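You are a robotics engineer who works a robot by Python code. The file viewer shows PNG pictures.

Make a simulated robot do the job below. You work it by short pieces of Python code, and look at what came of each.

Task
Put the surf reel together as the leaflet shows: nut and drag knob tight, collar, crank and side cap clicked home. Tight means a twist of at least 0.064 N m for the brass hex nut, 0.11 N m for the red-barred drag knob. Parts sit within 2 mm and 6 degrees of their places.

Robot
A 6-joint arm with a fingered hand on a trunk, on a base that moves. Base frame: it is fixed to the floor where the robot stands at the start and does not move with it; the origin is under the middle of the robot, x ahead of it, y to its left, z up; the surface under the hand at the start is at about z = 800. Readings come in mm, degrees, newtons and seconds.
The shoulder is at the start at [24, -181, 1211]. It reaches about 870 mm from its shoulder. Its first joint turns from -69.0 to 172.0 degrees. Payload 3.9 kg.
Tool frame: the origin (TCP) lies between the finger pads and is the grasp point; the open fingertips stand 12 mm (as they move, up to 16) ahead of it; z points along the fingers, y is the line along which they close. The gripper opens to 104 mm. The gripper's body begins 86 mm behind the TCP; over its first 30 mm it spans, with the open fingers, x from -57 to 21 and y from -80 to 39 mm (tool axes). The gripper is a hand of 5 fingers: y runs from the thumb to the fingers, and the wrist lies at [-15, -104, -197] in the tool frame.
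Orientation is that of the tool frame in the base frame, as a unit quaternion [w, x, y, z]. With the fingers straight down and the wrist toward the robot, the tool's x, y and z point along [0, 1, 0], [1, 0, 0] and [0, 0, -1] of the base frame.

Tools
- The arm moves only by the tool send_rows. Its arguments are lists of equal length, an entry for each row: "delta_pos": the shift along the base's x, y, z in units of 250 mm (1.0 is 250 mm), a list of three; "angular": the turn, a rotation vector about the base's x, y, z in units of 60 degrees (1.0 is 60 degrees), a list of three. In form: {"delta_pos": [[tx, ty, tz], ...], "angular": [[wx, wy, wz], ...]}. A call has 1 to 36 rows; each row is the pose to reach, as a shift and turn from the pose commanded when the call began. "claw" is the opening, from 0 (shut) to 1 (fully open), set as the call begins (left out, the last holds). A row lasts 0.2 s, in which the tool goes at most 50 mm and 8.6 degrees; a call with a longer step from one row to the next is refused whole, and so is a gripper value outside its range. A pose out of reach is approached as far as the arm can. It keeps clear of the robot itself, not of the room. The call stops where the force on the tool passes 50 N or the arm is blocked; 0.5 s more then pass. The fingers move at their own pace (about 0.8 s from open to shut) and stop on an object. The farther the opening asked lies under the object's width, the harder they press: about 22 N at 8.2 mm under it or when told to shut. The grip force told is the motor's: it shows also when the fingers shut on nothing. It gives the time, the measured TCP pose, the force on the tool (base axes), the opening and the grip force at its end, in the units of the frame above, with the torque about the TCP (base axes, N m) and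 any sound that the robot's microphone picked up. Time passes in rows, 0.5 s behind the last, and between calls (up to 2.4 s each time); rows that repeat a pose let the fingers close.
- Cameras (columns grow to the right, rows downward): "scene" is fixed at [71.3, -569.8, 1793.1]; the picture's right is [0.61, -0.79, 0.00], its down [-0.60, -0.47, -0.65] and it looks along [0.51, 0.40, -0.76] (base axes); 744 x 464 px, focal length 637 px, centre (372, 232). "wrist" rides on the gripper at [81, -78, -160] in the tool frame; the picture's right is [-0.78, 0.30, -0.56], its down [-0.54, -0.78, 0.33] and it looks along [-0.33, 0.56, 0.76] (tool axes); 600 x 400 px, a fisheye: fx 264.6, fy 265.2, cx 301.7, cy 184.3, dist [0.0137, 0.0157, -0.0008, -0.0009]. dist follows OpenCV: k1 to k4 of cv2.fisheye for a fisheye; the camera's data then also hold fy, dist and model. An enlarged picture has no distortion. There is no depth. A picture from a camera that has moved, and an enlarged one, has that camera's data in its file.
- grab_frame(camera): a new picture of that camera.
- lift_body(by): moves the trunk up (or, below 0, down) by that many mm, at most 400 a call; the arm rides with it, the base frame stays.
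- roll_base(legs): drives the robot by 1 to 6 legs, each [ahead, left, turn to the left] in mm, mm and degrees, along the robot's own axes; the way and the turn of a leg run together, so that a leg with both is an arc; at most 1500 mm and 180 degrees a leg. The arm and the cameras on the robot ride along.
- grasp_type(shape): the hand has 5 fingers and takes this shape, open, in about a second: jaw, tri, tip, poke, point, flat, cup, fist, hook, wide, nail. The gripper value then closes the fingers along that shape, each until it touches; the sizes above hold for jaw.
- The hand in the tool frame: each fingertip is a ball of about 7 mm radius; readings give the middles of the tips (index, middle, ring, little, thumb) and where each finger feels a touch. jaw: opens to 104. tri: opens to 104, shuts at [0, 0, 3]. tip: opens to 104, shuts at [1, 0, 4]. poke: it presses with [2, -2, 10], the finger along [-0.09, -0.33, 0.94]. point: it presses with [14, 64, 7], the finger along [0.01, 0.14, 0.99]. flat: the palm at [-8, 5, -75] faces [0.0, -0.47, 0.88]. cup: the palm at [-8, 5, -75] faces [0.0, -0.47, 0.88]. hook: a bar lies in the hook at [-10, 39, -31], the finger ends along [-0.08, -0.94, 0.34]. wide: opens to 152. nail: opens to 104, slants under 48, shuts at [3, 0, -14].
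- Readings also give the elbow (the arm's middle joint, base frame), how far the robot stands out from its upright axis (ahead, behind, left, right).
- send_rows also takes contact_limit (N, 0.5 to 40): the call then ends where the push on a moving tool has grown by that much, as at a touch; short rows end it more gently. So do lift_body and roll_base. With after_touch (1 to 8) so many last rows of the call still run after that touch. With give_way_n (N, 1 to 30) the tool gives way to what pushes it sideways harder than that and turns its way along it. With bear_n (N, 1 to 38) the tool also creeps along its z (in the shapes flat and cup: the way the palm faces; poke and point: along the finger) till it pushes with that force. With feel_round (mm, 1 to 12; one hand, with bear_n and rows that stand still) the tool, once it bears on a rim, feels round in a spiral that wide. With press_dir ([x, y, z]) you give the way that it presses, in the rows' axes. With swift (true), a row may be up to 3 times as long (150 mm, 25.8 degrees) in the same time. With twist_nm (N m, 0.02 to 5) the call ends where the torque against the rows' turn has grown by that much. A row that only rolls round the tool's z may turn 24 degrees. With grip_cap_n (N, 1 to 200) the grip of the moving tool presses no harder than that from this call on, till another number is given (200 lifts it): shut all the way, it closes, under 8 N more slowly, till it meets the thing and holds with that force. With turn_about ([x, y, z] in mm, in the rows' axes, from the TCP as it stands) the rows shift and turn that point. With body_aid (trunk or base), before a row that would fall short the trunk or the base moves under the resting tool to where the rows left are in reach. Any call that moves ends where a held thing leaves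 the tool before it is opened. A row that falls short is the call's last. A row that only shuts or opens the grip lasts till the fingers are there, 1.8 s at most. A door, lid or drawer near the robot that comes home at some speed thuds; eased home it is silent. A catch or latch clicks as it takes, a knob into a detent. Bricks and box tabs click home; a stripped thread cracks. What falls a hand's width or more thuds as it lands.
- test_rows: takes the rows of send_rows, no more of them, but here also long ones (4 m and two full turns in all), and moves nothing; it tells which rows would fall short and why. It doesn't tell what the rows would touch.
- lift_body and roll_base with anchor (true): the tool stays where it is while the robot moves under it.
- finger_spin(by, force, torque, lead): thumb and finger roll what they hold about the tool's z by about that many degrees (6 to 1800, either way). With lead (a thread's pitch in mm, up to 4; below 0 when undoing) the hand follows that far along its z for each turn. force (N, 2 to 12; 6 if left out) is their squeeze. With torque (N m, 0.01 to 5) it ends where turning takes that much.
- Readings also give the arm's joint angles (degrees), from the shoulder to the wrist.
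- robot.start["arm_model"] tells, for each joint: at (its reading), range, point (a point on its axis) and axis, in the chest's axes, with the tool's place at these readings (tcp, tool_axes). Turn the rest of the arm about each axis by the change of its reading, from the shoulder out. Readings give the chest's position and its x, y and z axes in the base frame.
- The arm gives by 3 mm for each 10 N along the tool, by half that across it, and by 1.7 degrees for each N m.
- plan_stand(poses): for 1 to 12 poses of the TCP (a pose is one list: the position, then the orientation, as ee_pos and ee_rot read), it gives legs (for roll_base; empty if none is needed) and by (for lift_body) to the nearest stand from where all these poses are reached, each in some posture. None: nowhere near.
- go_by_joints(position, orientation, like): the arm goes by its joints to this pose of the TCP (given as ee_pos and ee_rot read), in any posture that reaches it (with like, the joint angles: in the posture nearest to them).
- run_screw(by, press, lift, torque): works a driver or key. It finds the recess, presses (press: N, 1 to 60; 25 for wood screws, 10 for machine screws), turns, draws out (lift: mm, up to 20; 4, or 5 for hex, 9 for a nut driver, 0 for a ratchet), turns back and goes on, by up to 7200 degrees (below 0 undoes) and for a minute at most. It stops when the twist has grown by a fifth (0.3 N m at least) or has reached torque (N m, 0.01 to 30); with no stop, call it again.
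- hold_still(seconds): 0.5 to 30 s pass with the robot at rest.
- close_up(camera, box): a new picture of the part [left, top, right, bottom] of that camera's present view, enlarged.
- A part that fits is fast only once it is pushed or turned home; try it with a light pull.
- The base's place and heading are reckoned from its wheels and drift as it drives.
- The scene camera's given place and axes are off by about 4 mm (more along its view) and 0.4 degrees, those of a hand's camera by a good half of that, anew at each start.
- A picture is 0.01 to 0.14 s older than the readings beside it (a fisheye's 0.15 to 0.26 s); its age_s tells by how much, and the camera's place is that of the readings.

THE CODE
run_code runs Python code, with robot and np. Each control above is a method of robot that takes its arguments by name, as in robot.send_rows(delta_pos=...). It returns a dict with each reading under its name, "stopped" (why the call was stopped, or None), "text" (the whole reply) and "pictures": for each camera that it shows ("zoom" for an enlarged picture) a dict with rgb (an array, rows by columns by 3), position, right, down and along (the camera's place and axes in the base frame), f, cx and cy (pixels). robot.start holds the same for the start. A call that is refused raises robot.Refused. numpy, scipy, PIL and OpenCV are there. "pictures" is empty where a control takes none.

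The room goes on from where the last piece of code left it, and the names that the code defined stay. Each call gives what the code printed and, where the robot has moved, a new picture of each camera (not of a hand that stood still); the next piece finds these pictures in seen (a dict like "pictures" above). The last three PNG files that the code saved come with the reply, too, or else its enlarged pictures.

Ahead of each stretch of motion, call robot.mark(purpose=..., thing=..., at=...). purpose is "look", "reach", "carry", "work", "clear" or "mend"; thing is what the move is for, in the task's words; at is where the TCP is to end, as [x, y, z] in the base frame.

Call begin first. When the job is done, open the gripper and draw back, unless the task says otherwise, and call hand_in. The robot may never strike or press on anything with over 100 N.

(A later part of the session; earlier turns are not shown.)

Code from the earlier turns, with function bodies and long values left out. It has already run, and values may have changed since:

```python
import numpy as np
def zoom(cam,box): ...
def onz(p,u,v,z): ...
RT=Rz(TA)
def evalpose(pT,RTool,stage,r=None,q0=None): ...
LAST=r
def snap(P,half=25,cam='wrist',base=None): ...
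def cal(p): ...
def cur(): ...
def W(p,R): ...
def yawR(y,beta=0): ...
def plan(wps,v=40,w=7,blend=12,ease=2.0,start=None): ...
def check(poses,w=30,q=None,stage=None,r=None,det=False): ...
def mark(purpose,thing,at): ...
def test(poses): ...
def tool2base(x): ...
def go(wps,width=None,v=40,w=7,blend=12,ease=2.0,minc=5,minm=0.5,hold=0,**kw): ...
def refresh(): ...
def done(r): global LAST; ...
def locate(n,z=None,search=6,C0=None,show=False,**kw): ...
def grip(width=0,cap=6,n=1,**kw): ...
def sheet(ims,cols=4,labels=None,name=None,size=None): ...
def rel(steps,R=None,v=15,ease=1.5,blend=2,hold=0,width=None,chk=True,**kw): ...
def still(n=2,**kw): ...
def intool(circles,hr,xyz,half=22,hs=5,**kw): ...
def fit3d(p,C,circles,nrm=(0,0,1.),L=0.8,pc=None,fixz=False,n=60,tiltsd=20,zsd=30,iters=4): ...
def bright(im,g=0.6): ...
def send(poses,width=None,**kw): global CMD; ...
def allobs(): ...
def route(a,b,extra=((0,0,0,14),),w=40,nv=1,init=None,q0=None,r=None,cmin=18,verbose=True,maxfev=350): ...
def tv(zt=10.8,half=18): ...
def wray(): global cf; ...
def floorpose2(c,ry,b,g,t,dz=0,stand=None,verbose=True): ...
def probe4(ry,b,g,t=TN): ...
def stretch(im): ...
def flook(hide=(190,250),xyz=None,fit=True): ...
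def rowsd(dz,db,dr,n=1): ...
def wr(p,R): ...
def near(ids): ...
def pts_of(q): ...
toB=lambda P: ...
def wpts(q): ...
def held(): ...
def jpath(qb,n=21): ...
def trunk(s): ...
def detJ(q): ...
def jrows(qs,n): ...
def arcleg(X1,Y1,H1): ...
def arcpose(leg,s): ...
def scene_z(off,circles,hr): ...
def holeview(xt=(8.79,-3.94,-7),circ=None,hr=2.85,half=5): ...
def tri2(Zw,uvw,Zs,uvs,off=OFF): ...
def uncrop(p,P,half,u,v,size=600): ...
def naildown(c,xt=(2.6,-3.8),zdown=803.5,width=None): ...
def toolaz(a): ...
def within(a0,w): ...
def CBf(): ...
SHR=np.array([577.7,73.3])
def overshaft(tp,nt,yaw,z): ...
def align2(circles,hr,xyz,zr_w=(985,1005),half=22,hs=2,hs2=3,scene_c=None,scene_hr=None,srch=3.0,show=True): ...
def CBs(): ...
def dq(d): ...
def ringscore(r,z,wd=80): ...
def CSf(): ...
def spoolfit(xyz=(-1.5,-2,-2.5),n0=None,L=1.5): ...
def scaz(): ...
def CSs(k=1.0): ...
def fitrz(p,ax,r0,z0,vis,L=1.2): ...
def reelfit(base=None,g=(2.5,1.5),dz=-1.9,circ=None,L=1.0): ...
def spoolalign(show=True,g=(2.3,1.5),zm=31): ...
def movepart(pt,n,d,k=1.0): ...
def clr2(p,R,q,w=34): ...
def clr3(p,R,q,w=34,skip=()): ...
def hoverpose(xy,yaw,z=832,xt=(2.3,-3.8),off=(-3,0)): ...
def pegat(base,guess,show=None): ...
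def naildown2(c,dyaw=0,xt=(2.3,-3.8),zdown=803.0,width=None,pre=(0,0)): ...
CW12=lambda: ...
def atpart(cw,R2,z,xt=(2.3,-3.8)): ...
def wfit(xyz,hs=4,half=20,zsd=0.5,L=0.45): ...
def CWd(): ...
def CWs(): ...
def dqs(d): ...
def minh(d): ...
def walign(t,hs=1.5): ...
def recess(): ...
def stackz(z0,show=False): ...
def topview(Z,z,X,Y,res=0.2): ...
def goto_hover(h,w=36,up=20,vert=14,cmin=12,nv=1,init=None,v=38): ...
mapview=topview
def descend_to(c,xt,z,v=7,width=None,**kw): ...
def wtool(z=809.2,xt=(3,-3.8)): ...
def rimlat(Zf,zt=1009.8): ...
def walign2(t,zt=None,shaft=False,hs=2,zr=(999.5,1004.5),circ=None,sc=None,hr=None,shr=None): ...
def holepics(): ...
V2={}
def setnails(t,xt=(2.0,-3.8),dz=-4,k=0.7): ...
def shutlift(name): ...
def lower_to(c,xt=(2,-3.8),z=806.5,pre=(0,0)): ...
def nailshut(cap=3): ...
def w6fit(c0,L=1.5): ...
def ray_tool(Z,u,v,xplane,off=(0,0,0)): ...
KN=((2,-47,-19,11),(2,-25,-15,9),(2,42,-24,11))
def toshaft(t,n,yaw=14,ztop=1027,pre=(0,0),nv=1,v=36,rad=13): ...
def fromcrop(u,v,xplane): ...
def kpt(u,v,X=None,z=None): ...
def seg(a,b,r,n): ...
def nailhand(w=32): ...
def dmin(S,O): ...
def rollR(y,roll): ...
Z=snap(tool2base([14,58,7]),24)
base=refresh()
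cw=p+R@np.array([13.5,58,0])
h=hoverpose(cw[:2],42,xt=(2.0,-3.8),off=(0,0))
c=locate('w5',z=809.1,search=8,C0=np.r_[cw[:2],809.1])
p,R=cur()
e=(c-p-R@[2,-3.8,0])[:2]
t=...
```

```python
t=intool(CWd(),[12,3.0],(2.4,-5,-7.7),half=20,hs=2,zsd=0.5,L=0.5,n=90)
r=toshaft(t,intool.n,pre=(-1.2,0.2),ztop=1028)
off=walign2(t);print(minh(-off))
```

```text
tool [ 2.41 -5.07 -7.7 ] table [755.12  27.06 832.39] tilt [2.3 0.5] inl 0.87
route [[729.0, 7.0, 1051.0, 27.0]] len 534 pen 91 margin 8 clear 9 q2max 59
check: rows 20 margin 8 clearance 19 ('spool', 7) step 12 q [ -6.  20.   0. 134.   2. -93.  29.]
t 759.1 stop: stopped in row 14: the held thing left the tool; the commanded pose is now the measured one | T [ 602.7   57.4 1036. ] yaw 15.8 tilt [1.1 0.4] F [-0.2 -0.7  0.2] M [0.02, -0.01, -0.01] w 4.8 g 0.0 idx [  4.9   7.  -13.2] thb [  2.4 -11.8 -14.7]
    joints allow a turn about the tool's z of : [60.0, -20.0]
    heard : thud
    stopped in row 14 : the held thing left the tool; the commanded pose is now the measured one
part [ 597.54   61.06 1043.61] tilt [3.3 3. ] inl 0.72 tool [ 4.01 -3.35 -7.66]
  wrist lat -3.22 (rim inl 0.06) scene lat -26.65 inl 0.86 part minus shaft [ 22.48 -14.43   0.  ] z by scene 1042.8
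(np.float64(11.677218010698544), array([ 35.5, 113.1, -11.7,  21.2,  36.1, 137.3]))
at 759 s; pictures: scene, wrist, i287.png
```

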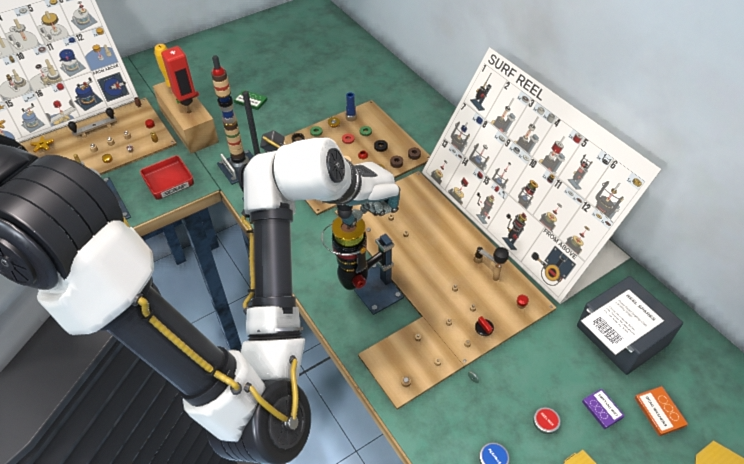

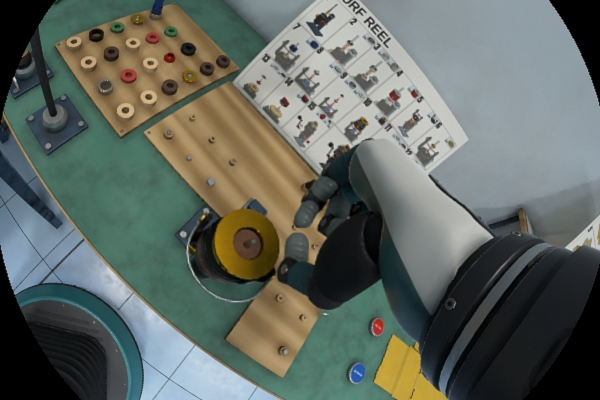

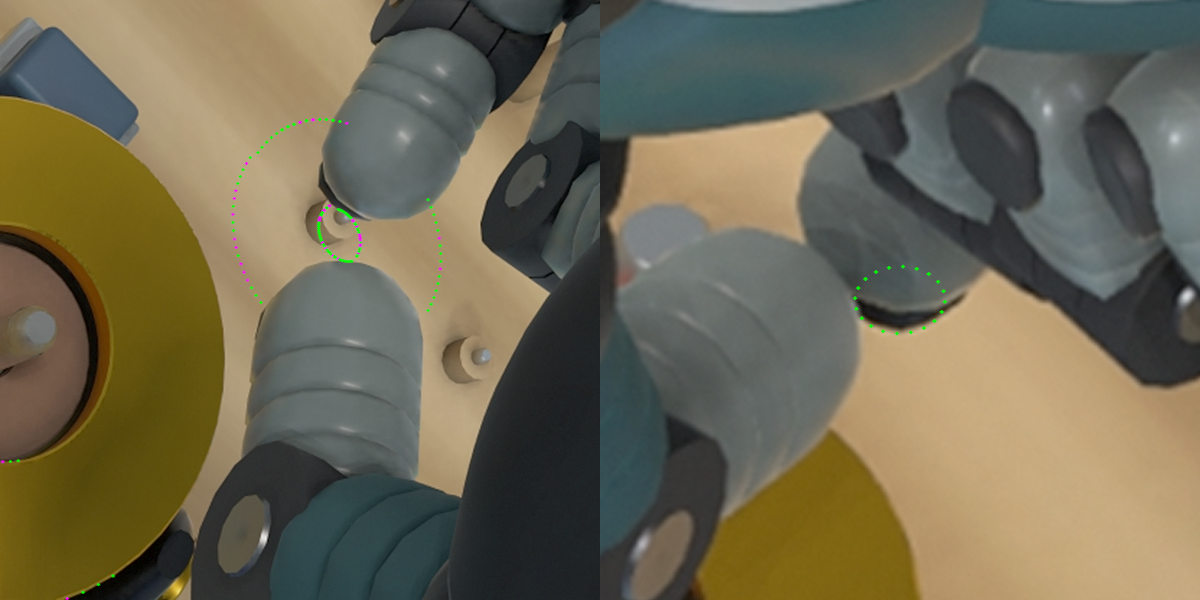

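```python
from PIL import Image
S=robot.grab_frame(camera='scene')['pictures']['scene']
z=zoom('scene',[400,320,620,460])
sheet([S['rgb'],z['rgb']],2)
```

```text
at 760 s; pictures: i288.png
```

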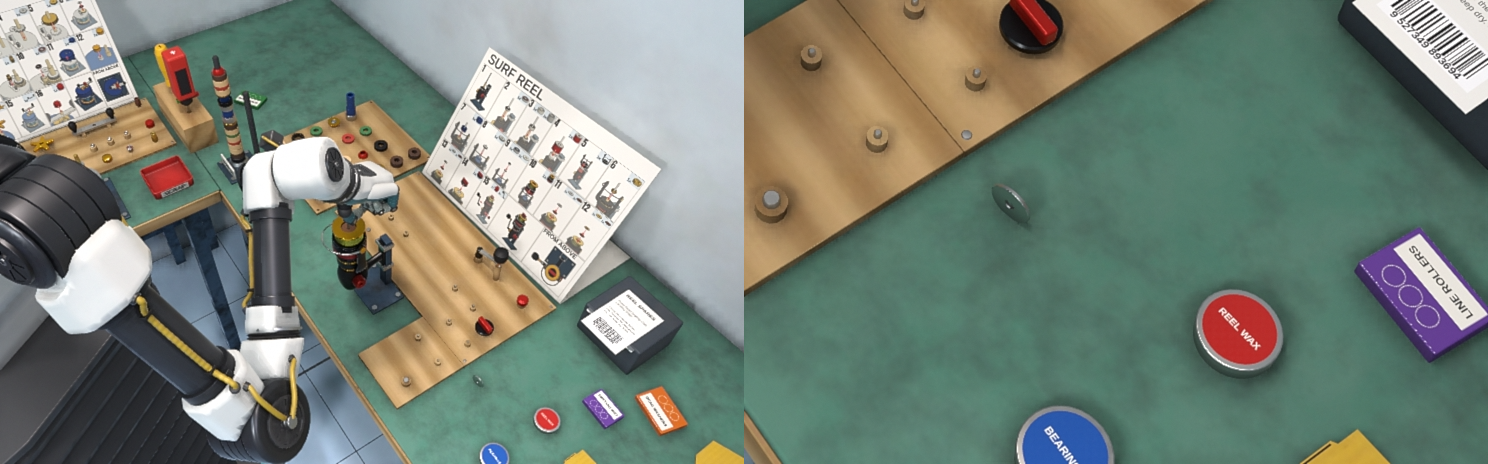

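```python
robot.mark(purpose='mend',thing='steel washer',at=LAST['ee_pos'])
z1=zoom('scene',[450,355,510,415])
done(robot.hold_still(seconds=2))
z2=zoom('scene',[450,355,510,415])
sheet([z1['rgb'],z2['rgb']],2)
```

```text
t 761.6 stop: None | T [ 600.2   58.  1036.7] yaw 15.8 tilt [1.2 0.4] F [ 0.3  0.2 -0.3] M [0.03, -0.01, -0.02] w 0.0 g 3.0 idx [  5.    4.  -13.7] thb [  1.9  -8.1 -15. ]
    mean force : [0.15, 0.16, -0.1]
at 762 s; pictures: scene, wrist, i289.png
```

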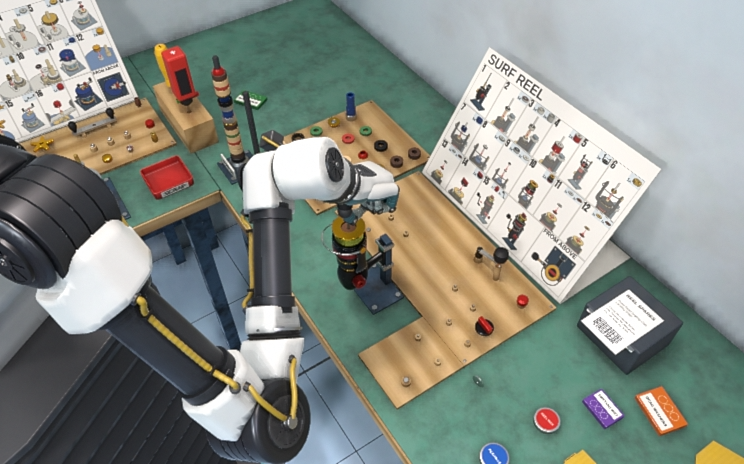

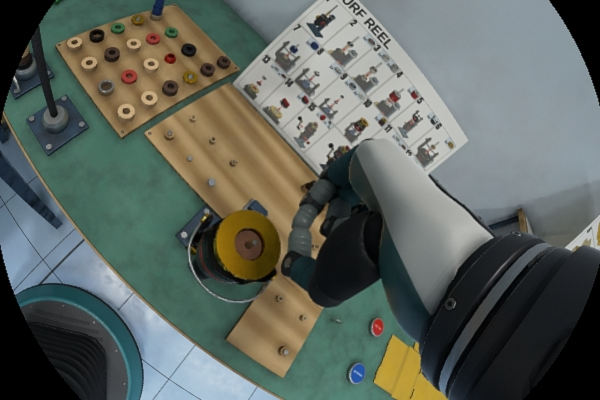

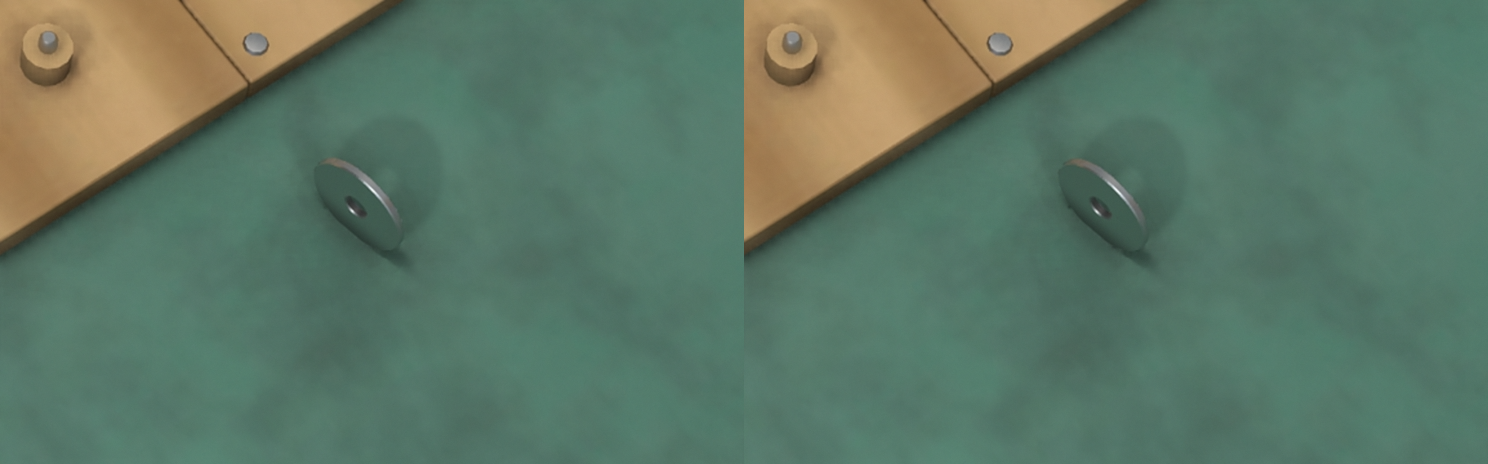

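```python
pc=cal(z2);g=onz(pc,1102-744,206,811.7);print(RT.T@g)
best=None
for az in (-20,-10,0,10,20):
    n0=RT@np.array([-np.cos(np.radians(az)),-np.sin(np.radians(az)),0.0])
    c_,n_,inl,o=fit3d(z2,g,[(11.85,0),(3.0,0)],nrm=n0,L=1.5,zsd=0.5,n=90,iters=7)
    if best is None or inl>best[2]: best=(c_,n_,inl,o,fit3d.scale)
print((RT.T@best[0]).round(1),(RT.T@best[1]).round(3),best[2],best[4])
base=refresh();Zw=snap(best[0]-RT@[4,1,0],25,base=base)
Zs=zoom('scene',[410,320,580,460])
sheet([bright(best[3],0.8),Zw['rgb'],mapview(Zs,799.5,(560,760),(-280,-110),0.33)],3)
for y in (-10,0,10,20):
    R_=yawR(y);p_=np.r_[(RT.T@best[0])[:2]-[16,1],793]-R_@[2.,-3.8,0];m,c_,q,cc=evalpose(p_,R_,10);print(y,round(m),q.round(),[(k,round(v[0]),int(v[1])) for k,v in clr3(p_,R_,q)[:2]])
```

```text
[ 669.20121644 -187.74025555  811.7       ]
[ 668.7 -187.9  811.7] [-0.98  -0.197 -0.01 ] 0.85 0.9849327925501121
-10 41 [-25.  44.   0.  82.   7. -36.  66.] [('knob', 67, 27), ('rotor', 100, 7)]
0 40 [-26.  46.   0.  82.  15. -29.  54.] [('knob', 60, 27), ('rotor', 114, 7)]
10 39 [-27.  48.   0.  81.  26. -24.  38.] [('knob', 55, 27), ('rotor', 130, 7)]
20 39 [-27.  51.   0.  81.  44. -21.  15.] [('knob', 50, 27), ('rotor', 149, 7)]
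at 762 s; pictures: i290.png
```

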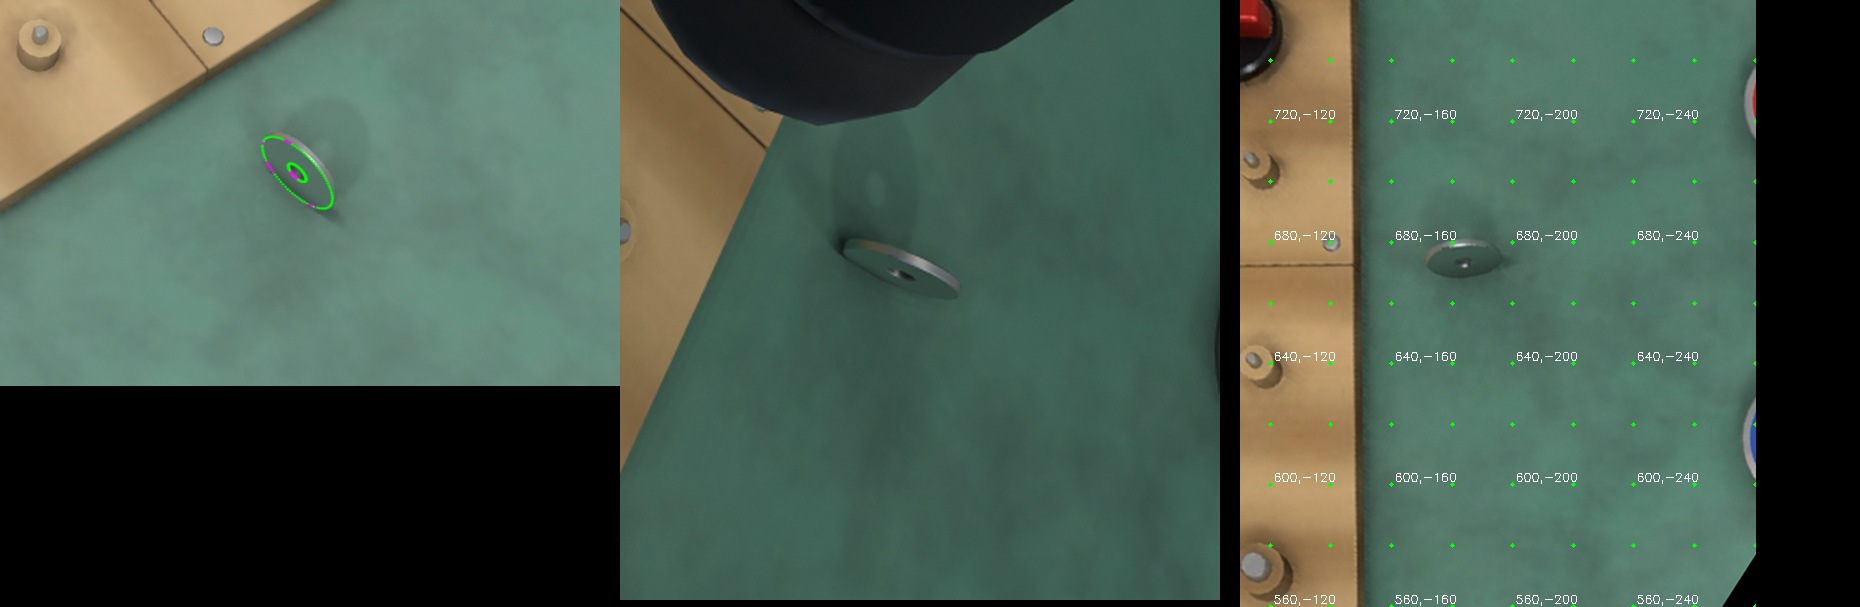

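```python
h=hoverpose((669.5,-187.7),9,z=838,xt=(2.5,12),off=(-3.8,0))
mark('mend','steel washer',h[0]-[0,0,34])
p,R=cur();h0=W(h[0]+[0,0,20],h[1])
wps=route(W(p,R),h0,extra=KN,w=46,cmin=18)
r=go(wps+[h],width=46,v=38,w=7,blend=20,ease=3,hold=1)
def standfit(c0):
    base=refresh();Z=snap(RT@np.array(c0),22,base=base);best=None;n0=RT@np.array([-0.98,-0.197,0.0])
    for dx in (-4,-2,0,2,4):
      for dy in (-3,0,3):
        c_,n_,inl,o=fit3d(Z,RT@(np.array(c0)+[dx,dy,0]),[(11.85,0),(3.0,0)],nrm=n0,L=1.2,zsd=0.5,n=60,iters=5,tiltsd=3)
        if best is None or inl>best[2]: best=(c_,n_,inl,o,fit3d.scale)
    p,R=cur();c_=RT.T@best[0];print(c_.round(1),(RT.T@best[1]).round(2),'inl %.2f scale %.3f'%(best[2],best[4]),'tool',(R.T@(c_-p)).round(1));standfit.im=bright(best[3],0.6);return c_
c=standfit([665,-188,811.7]);sheet([standfit.im],1)
```

```text
route [[728.0, -162.0, 906.0, -20.0]] len 501 pen 125 margin 12 clear 12 q2max 66
check: rows 17 margin 10 clearance 44 ('spool', 24) step 9 q [-38.  59.   0.  89.  18. -23.  59.]
t 765.2 stop: None | T [ 655.5 -193.1  837.6] yaw 9.1 tilt [ 0.4 -0.1] F [ 0.5 -0.   0.3] M [0.01, 0.0, -0.03] w 44.3 g 0.0 idx [  0.8  29.8 -14.2] thb [  0.7 -29.7 -14. ]
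    joints allow a turn about the tool's z of : [170.0, -10.0]
    meas-CMD [-0.2  1.2  1.1] meas-target [ 1.2 -1.1 -0.4]
[ 665.  -186.9  811.7] [-0.98 -0.21 -0.01] inl 0.66 scale 0.977 tool [ 4.   9.7 25.7]
at 765 s; pictures: scene, wrist, i291.png
```

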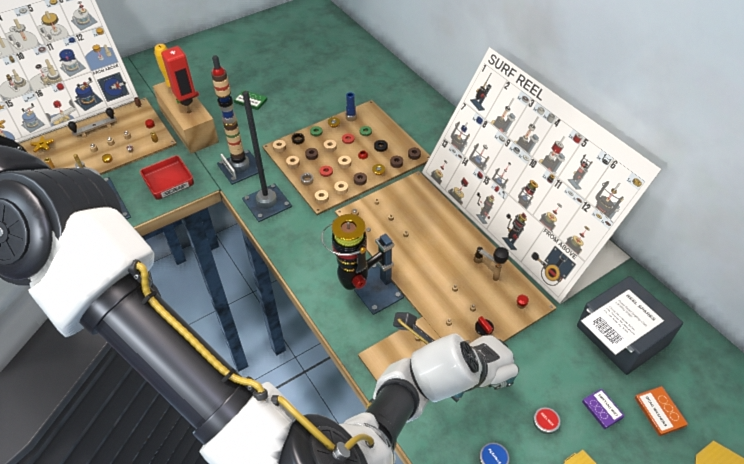

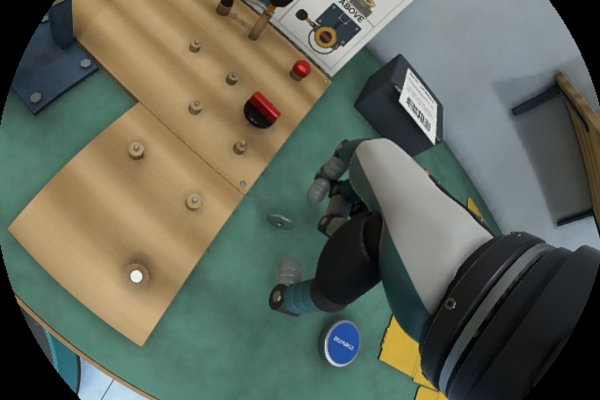

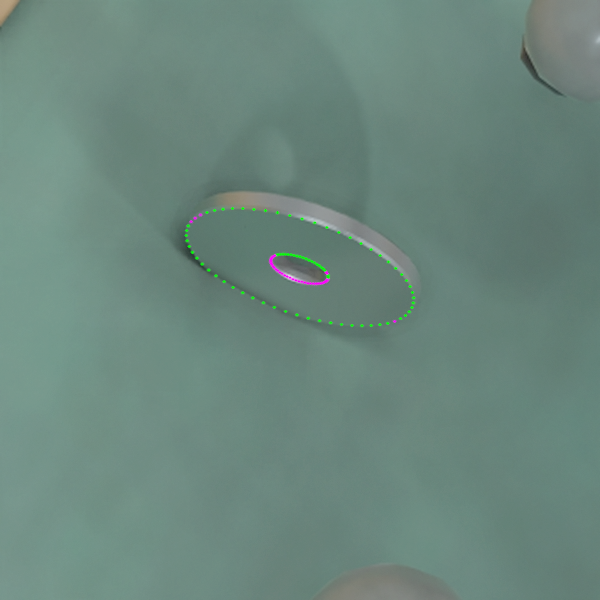

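```python
base=refresh();V2['knob3']=snap(RT@np.array([737,-112,820]),28,base=base);V2['cap2']=snap(RT@np.array([829,-108,818]),22,base=base);V2['base7']=base
p,R=cur();e=R@np.array([1.5,-1.3,0]);e[2]=0;dz=803.5-p[2]
r=rel([e+[0,0,dz*0.5],e+[0,0,dz]],v=8,ease=1.2,blend=2,hold=1)
Za=snap(tool2base([2,5,-6]),28)
r=grip(27,2,3)
Zb=snap(tool2base([2,0,0]),28)
sheet([bright(Za['rgb'],0.7),bright(Zb['rgb'],0.7)],2)
```

```text
t 766.9 stop: None | T [ 653.  -191.9  802.8] yaw 9.1 tilt [ 0.2 -0.1] F [ 0.3 -0.1  0. ] M [0.0, 0.01, 0.01] w 44.3 g 0.1 idx [  0.8  29.8 -14.2] thb [  0.7 -29.7 -14. ]
    joints allow a turn about the tool's z of : [160.0, -10.0]
    meas-CMD [-1.1  1.2  0.2] meas-target [-1.4 -0.8 -0.7]
t 768.8 stop: None | T [ 653.2 -191.5  803.1] yaw 9.1 tilt [ 0.2 -0.1] F [ 1.1 -0.2  0. ] M [0.0, 0.0, 0.01] w 27.9 g 0.0 idx [  2.2  20.9 -13.7] thb [  2.  -21.5 -14.8]
    mean force : [0.13, 0.03, 0.01]
    joints allow a turn about the tool's z of : [160.0, -10.0]
at 769 s; pictures: scene, wrist, i292.png
```

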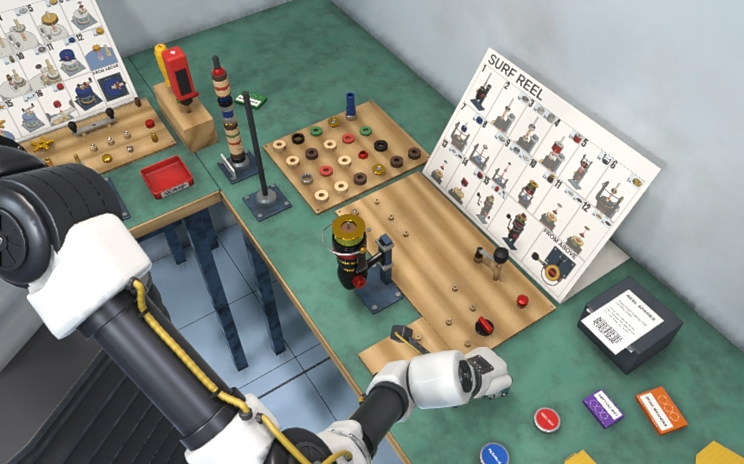

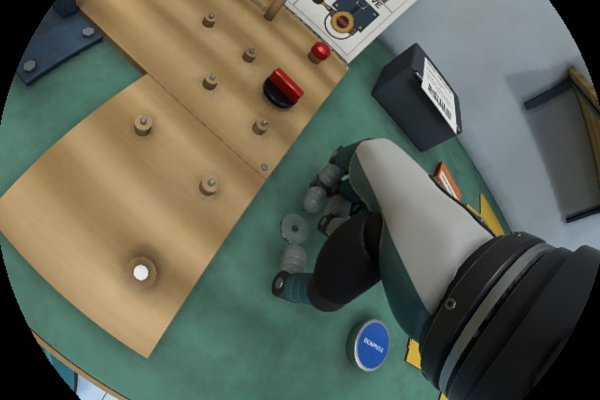

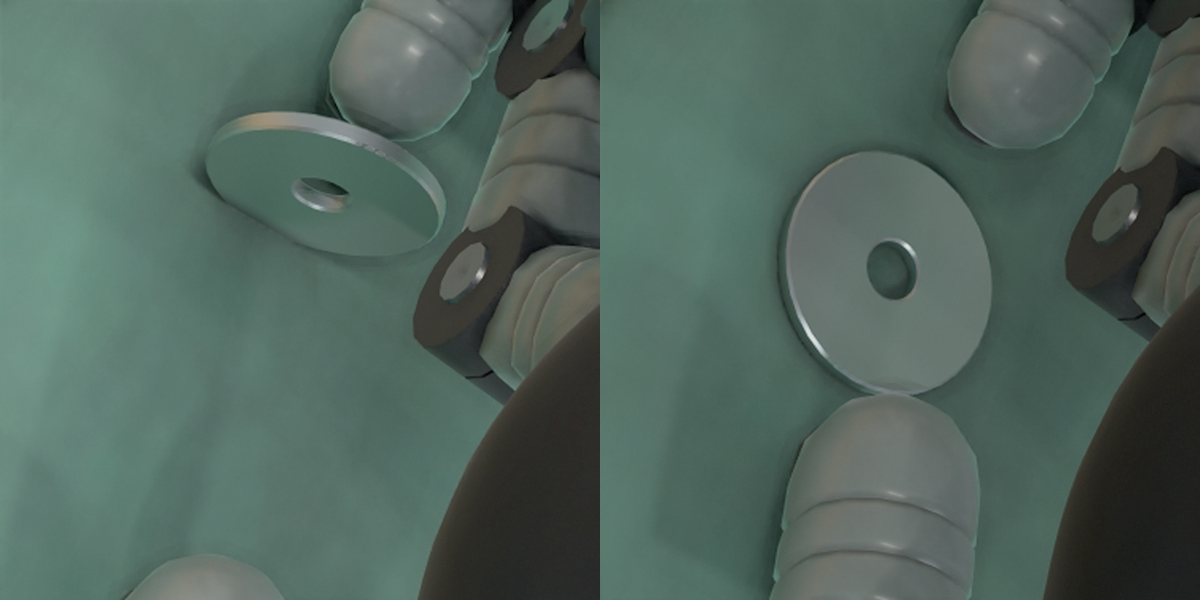

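```python
t=wtool(z=801.4,xt=(3,-1));p,R=cur()
e=R@np.array([t[0]-2.0,t[1]+3.8,0]);e[2]=0;print(e,minh(e))
r=rel([e+[0,0,-4],e+[0,0,796.5-p[2]]],v=3,ease=0.6,blend=1,hold=1,width=35)
t=wtool(z=801.4)
t=setnails(t,dz=-2)
sheet([bright(intool.im,0.6),bright(tv(t[2],20),0.6)],2)
```

```text
tool [1.38 0.76 1.71] table [ 652.96 -188.76  801.81] tilt [0.3 0.1] inl 0.87
[4.60180921 0.09219982 0.        ] (0, array([  6.1,   1. ,   4. ,  12.2, -27.9,   5. ]))
t 769.9 stop: None | T [ 655.8 -191.   795.7] yaw 9.1 tilt [ 0.2 -0.1] F [ 0.4 -0.4  0.6] M [-0.01, 0.02, 0.0] w 34.5 g 0.0 idx [  2.5  24.5 -13.1] thb [  1.7 -24.9 -14.9]
    joints allow a turn about the tool's z of : [150.0, -10.0]
    meas-CMD [-3.   2.   0.1] meas-target [-1.2 -0.9 -0.8]
tool [ 1.91 -4.25 -5.7 ] table [ 651.64 -188.26  801.91] tilt [0.3 0.2] inl 0.85
t 770.6 stop: None | T [ 657.2 -191.3  794. ] yaw 9.1 tilt [ 0.2 -0.1] F [-0.4 -0.6 -0.5] M [0.0, 0.0, -0.01] w 34.5 g 0.1 idx [  2.5  24.5 -13.1] thb [  1.7 -24.9 -14.9]
    joints allow a turn about the tool's z of : [150.0, -10.0]
    meas-CMD [-1.6  1.8  0.4] meas-target [ 1.  -1.7 -0.2]
t 771.6 stop: None | T [ 657.7 -190.9  793.3] yaw 9.0 tilt [ 0.5 -0. ] F [ 1.3 -0.7  3.4] M [0.02, -0.06, -0.02] w 35.4 g 0.1 idx [  2.5  24.5 -13.1] thb [  1.7 -24.9 -14.9]
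    mean force : [0.29, -0.38, 2.24]
    touch : [[4.4, 20.4, -7.2], None, None, None, None]
    joints allow a turn about the tool's z of : [150.0, -10.0]
tool [ 2.06 -4.54 -8.3 ] table [ 652.54 -189.16  802.26] tilt [0.3 0.1] inl 0.91
at 772 s; pictures: scene, wrist, i293.png
```

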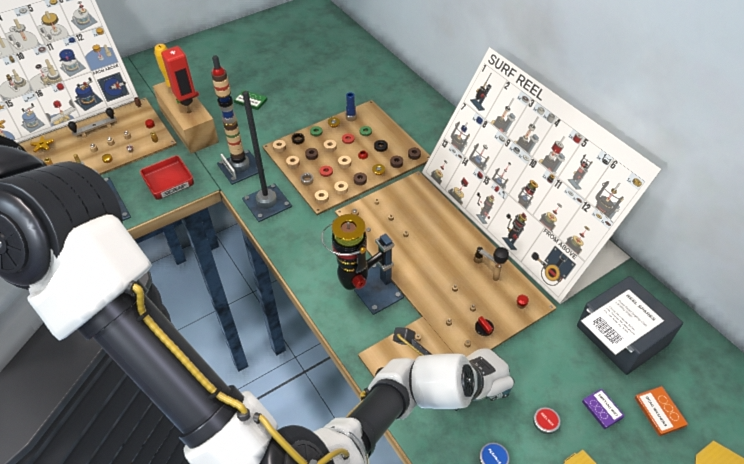

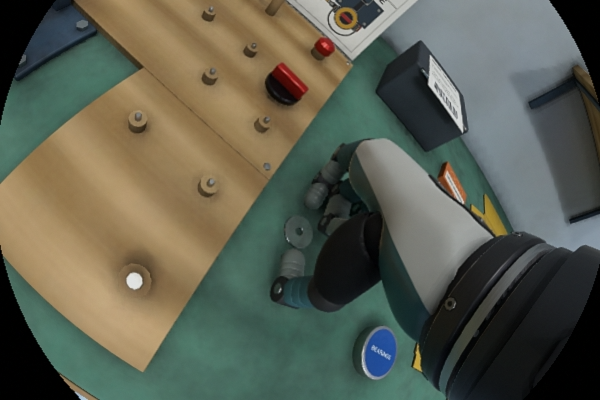

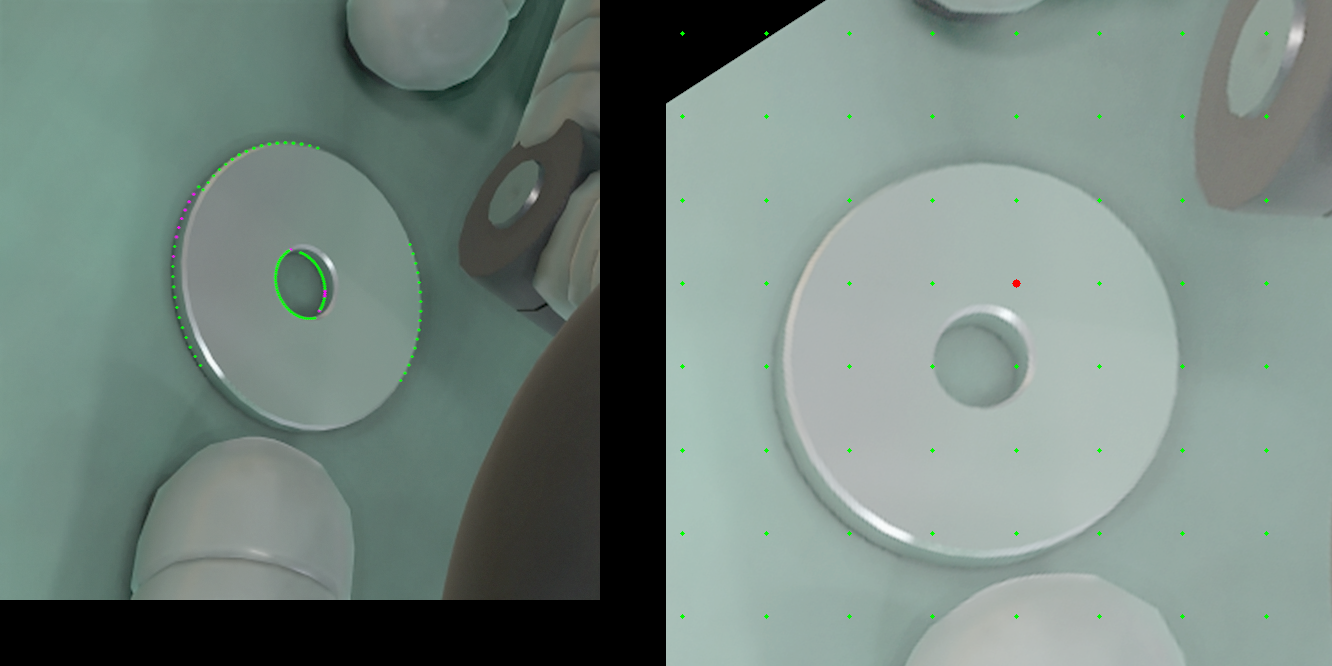

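```python
r=nailshut(5);mark('carry','steel washer',np.r_[SHR,1017])
r=rel([[0,0,24]],v=8,ease=1,hold=1)
t=intool(CWd(),[12,3.0],(4,-5.5,-7.9),half=20,hs=6,zsd=0.5,L=0.5,n=90);print(fit3d.scale,LAST['touch'])
Zi=snap(tool2base([3,7,-8]),8)
sheet([bright(intool.im,0.6),bright(tv(t[2],18),0.6),bright(Zi['rgb'],0.6)],3)
```

```text
t 772.9 stop: None | T [ 657.3 -190.9  793.2] yaw 9.0 tilt [ 0.4 -0.1] F [-0.7 -0.5  5. ] M [0.0, 0.01, -0.02] w 18.0 g 4.4 idx [  3.3  15.6 -13.2] thb [  2.  -17.4 -15.1]
    mean force : [0.4, -0.51, 3.35]
    touch : [[1.4, 11.0, -8.4], None, None, None, [-0.2, -13.7, -7.3]]
    joints allow a turn about the tool's z of : [150.0, -10.0]
t 774.3 stop: None | T [ 657.5 -190.9  816.5] yaw 9.0 tilt [ 0.3 -0.2] F [ 0.7 -0.1  0. ] M [0.02, -0.03, -0.01] w 16.6 g 4.9 idx [  2.7  14.8 -13.3] thb [  2.9 -17.1 -14.9]
    touch : [[-0.9, 11.2, -7.6], None, None, None, [-0.2, -12.6, -6.3]]
    joints allow a turn about the tool's z of : [160.0, -10.0]
    meas-CMD [-1.3  2.2 -1.1] meas-target [ 0.2  0.1 -0.7]
tool [ 2.42 -4.45 -7.89] table [ 652.31 -189.42  823.93] tilt [2.  0.5] inl 0.94
0.9902246745688388 [[-0.9, 11.2, -7.6], None, None, None, [-0.2, -12.6, -6.3]]
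at 774 s; pictures: scene, wrist, i294.png
```

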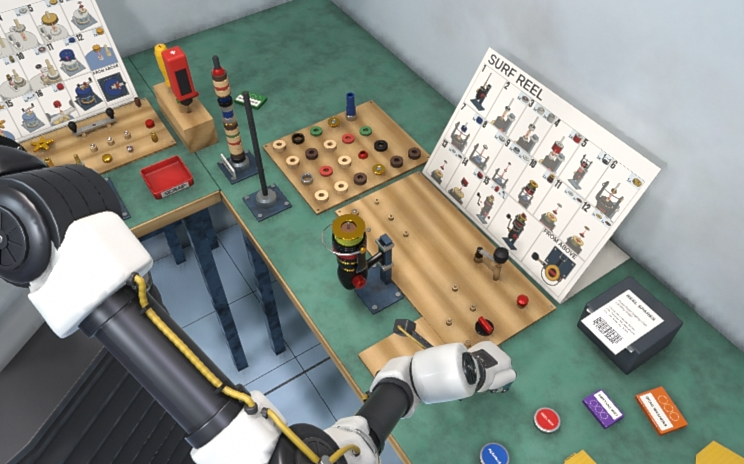

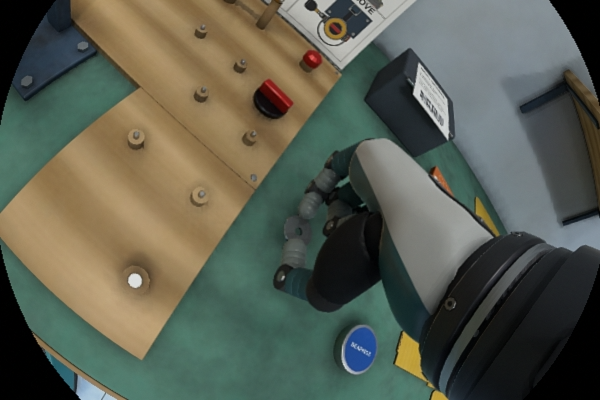

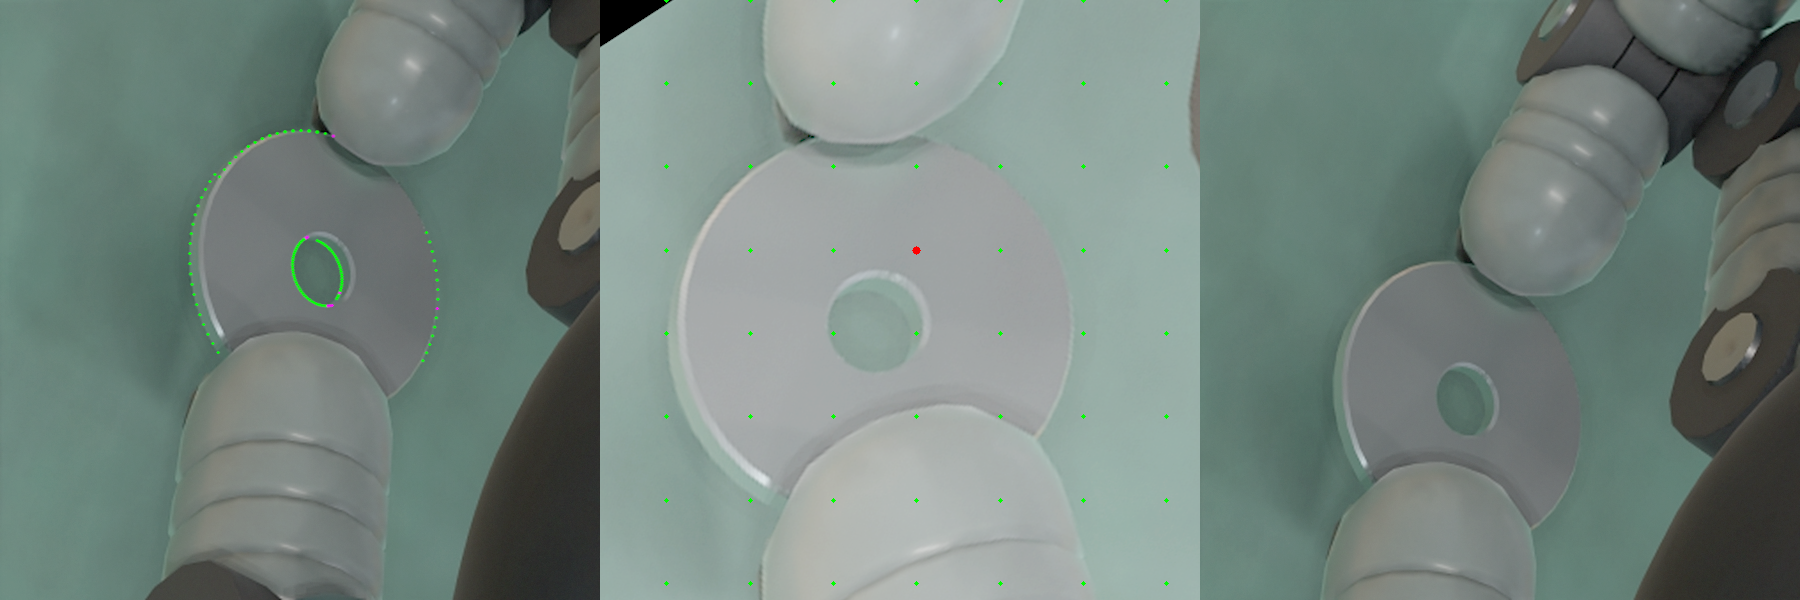

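```python
t0=t.copy();p,R=cur();nt=R.T@(RT.T@intool.n);nt=nt*0.6+np.array([0,0,-0.4]);nt/=np.linalg.norm(nt)
g=overshaft(t,nt,14,1028);g=W(g[0]+[-1.2,0.2,0],g[1]);g0=W(g[0]+[0,0,14],g[1])
m1=W(np.array([712.,-110,880]),yawR(6));m2=W(np.array([700.,-40,960]),yawR(10));m3=W(np.array([625.,45,1052]),yawR(13))
ps=plan([m1,m2,m3,g0],v=26,w=5,blend=40,ease=3);print(check(ps,w=20),test(ps))
E=np.array([(t[0],t[1],t[2]-6,13)]+list(KN),float);O=allobs()
print([dmin(np.c_[E[:,:3]@R_.T+p_,E[:,3]],O)[0] for p_,R_ in ps])
r=go([m1],v=26,w=5,ease=2,hold=1)
t=intool(CWd(),[12,3.0],t0,half=20,hs=2,zsd=0.5,L=0.5,n=90);print(LAST['touch'])
sheet([bright(intool.im,0.6)],1)
```

```text
check: rows 20 margin 8 clearance 42 ('shaft', 21) step 8 q [ -4.  20.   0. 136.   3. -97.  30.]
(np.float64(8.207377172776262), np.float64(42.24668799224311), np.float64(7.841538868819171)) every row is in reach
[np.float64(52.6), np.float64(45.3), np.float64(36.9), np.float64(34.9), np.float64(42.3), np.float64(56.1), np.float64(71.0), np.float64(82.2), np.float64(91.6), np.float64(96.6), np.float64(80.0), np.float64(63.5), np.float64(50.5), np.float64(43.5), np.float64(39.7), np.float64(36.3), np.float64(28.1), np.float64(18.1), np.float64(14.9), np.float64(14.7)]
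check: rows 8 margin 35 clearance 70 ('rotor', 7) step 5 q [-17.  50.   0.  94.  23. -46.  45.]
t 776.1 stop: None | T [ 710.8 -110.8  880.1] yaw 6.3 tilt [0.  0.3] F [ 0.5  0.4 -0.1] M [-0.01, 0.01, -0.03] w 16.6 g 5.3 idx [  2.7  14.8 -13.3] thb [  2.9 -17.1 -14.9]
    touch : [[-2.0, 10.1, -8.0], None, None, None, [-1.0, -12.3, -6.6]]
    joints allow a turn about the tool's z of : [150.0, -110.0]
    meas-CMD [-2.9  1.1 -1.4] meas-target [-1.2 -0.8  0.1]
tool [ 2.48 -4.44 -7.89] table [ 706.69 -107.31  888.97] tilt [2.1 0.4] inl 0.96
[[-2.0, 10.1, -8.0], None, None, None, [-1.0, -12.3, -6.6]]
at 776 s; pictures: scene, wrist, i295.png
```

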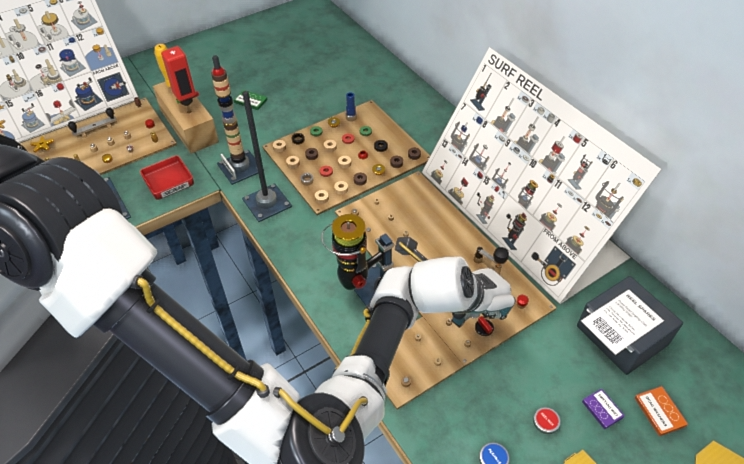

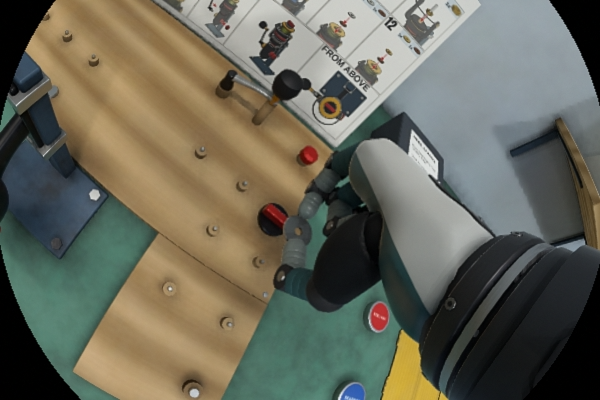

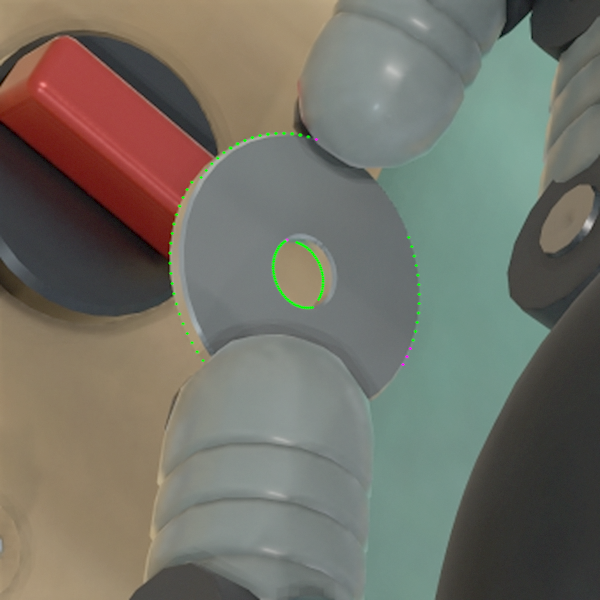

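```python
base=refresh();V2['cap3']=snap(RT@np.array([829,-108,818]),22,base=base);V2['crank_c']=snap(RT@np.array([829,-15,845]),55,base=base);V2['base8']=base
ps=plan([m2,m3,g0],v=26,w=5,blend=40,ease=3)+plan([g],start=g0,v=4,ease=1);ps+=[ps[-1]]
print(check(ps,w=20),test(ps));r=send(ps)
if not r['stopped']: off=walign2(t);print(minh(-off))
```

```text
check: rows 21 margin 8 clearance 30 ('shaft', 21) step 8 q [ -6.  20.   0. 135.   2. -94.  30.]
(np.float64(7.868695003393185), np.float64(30.341136224919424), np.float64(8.118394684798979)) every row is in reach
t 781.1 stop: None | T [ 582.7   70.3 1017.8] yaw 14.0 tilt [1.2 0. ] F [-0.4 -0.4  0.2] M [0.0, -0.05, 0.01] w 16.1 g 4.9 idx [  2.7  14.8 -13.3] thb [  3.4 -16.4 -14. ]
    touch : [[-1.7, 9.3, -7.9], None, None, None, [0.6, -12.0, -7.7]]
    joints allow a turn about the tool's z of : [70.0, -70.0]
    meas-CMD [-1.3  0.7 -2.9] meas-target [ 1.1 -1.9 -2.4]
part [ 577.79   73.59 1026.85] tilt [-1.3  4. ] inl 0.87 tool [ 2.91 -4.63 -7.9 ]
  wrist lat -1.05 (rim inl 0.90) scene lat -0.62 inl 0.95 part minus shaft [ 0.04 -1.24  0.  ] z by scene 1025.0
(np.float64(2.663810277542973), array([-2.7,  7.3,  1.1,  4.7, -0.7, 12.3]))
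at 781 s; pictures: scene, wrist, i296.png
```

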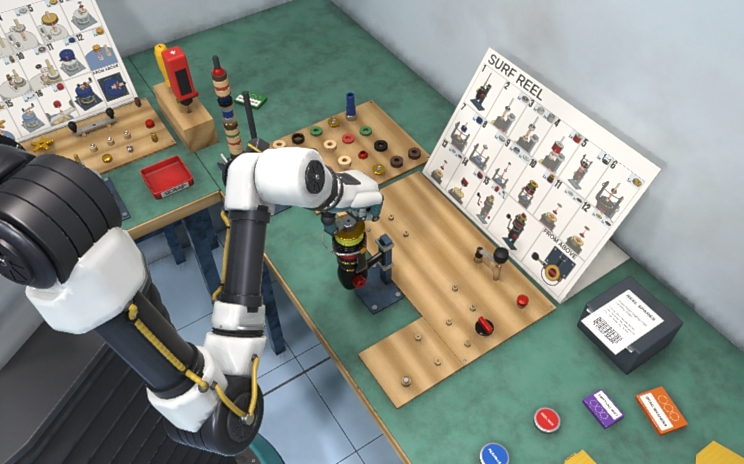

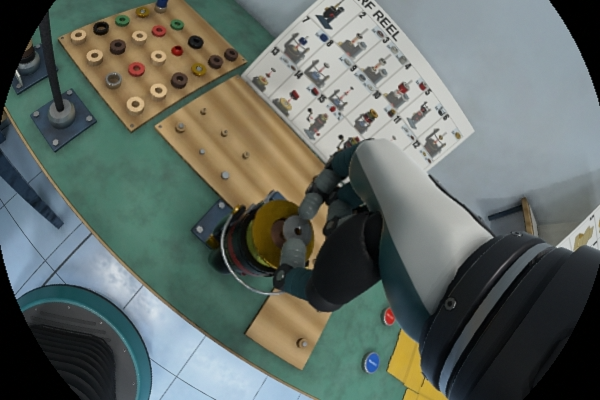

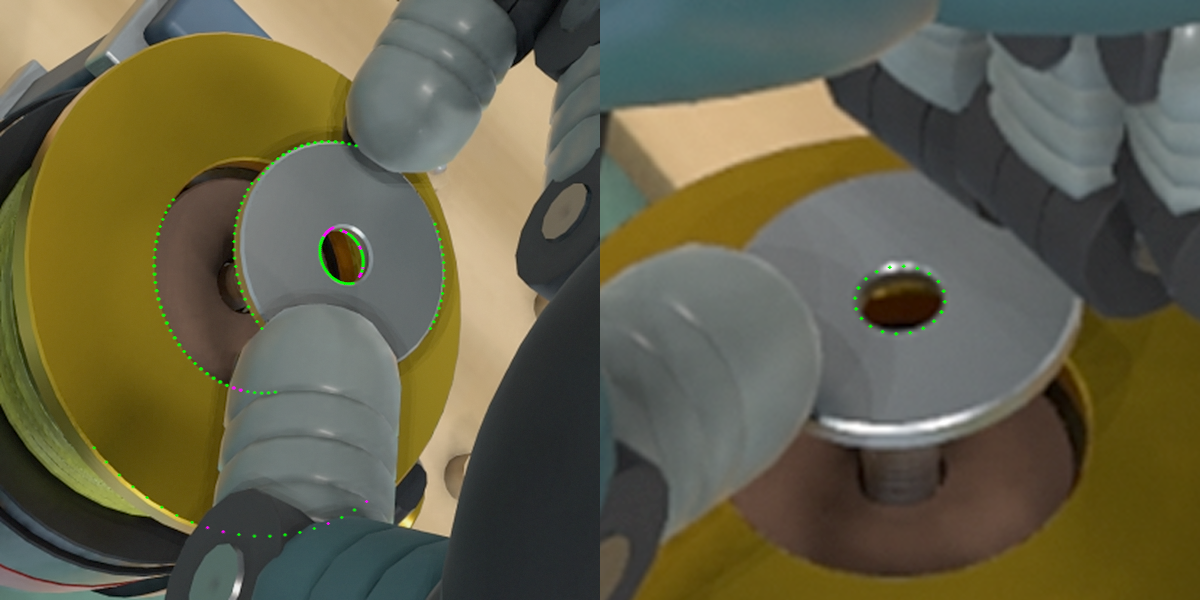

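```python
r=rel([[-0.3,0.75,-3.0]],v=1.6,ease=0.3,hold=1)
off=walign2(walign2.t)
if np.hypot(*off[:2])<0.9 and not r['stopped']:
    d=1013.8-walign2.z
    r=rel([[-off[0],-off[1]-0.1,-1.8],[-off[0]-0.1,-off[1]-0.25,d]],v=1.3,ease=0.3,blend=0.3,contact_limit=3)
    recess()
```

```text
t 782.1 stop: None | T [ 583.4   71.8 1015.1] yaw 13.8 tilt [ 1.2 -0.1] F [-0.   0.1 -0.4] M [0.0, 0.02, 0.0] w 16.1 g 4.7 idx [  2.7  14.8 -13.3] thb [  2.9 -17.2 -15.1]
    touch : [[-0.8, 10.2, -8.1], None, None, None, [-1.1, -11.4, -7.5]]
    joints allow a turn about the tool's z of : [70.0, -120.0]
    meas-CMD [-0.2  1.4 -2.6] meas-target [ 0.6 -0.9 -0.9]
part [ 576.74   73.96 1023.46] tilt [-0.5  2.7] inl 0.93 tool [ 2.81 -4.77 -7.9 ]
  wrist lat -0.04 (rim inl 0.91) scene lat 0.17 inl 0.98 part minus shaft [-0.16  0.05  0.  ] z by scene 1022.3
t 783.9 stop: None | T [ 582.2   72.1 1005.6] yaw 13.8 tilt [ 1.2 -0.1] F [-0.9  0.2 -0.2] M [-0.02, -0.05, 0.02] w 16.1 g 4.8 idx [  2.7  14.8 -13.3] thb [  2.9 -17.2 -15.1]
    touch : [[-0.6, 9.5, -7.0], None, None, None, [-0.5, -11.5, -6.2]]
    joints allow a turn about the tool's z of : [70.0, -120.0]
    meas-CMD [-1.5  2.  -3.6] meas-target [-0.1  0.  -1.6]
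at 784 s; pictures: scene, wrist, i297.png, i298.png
```

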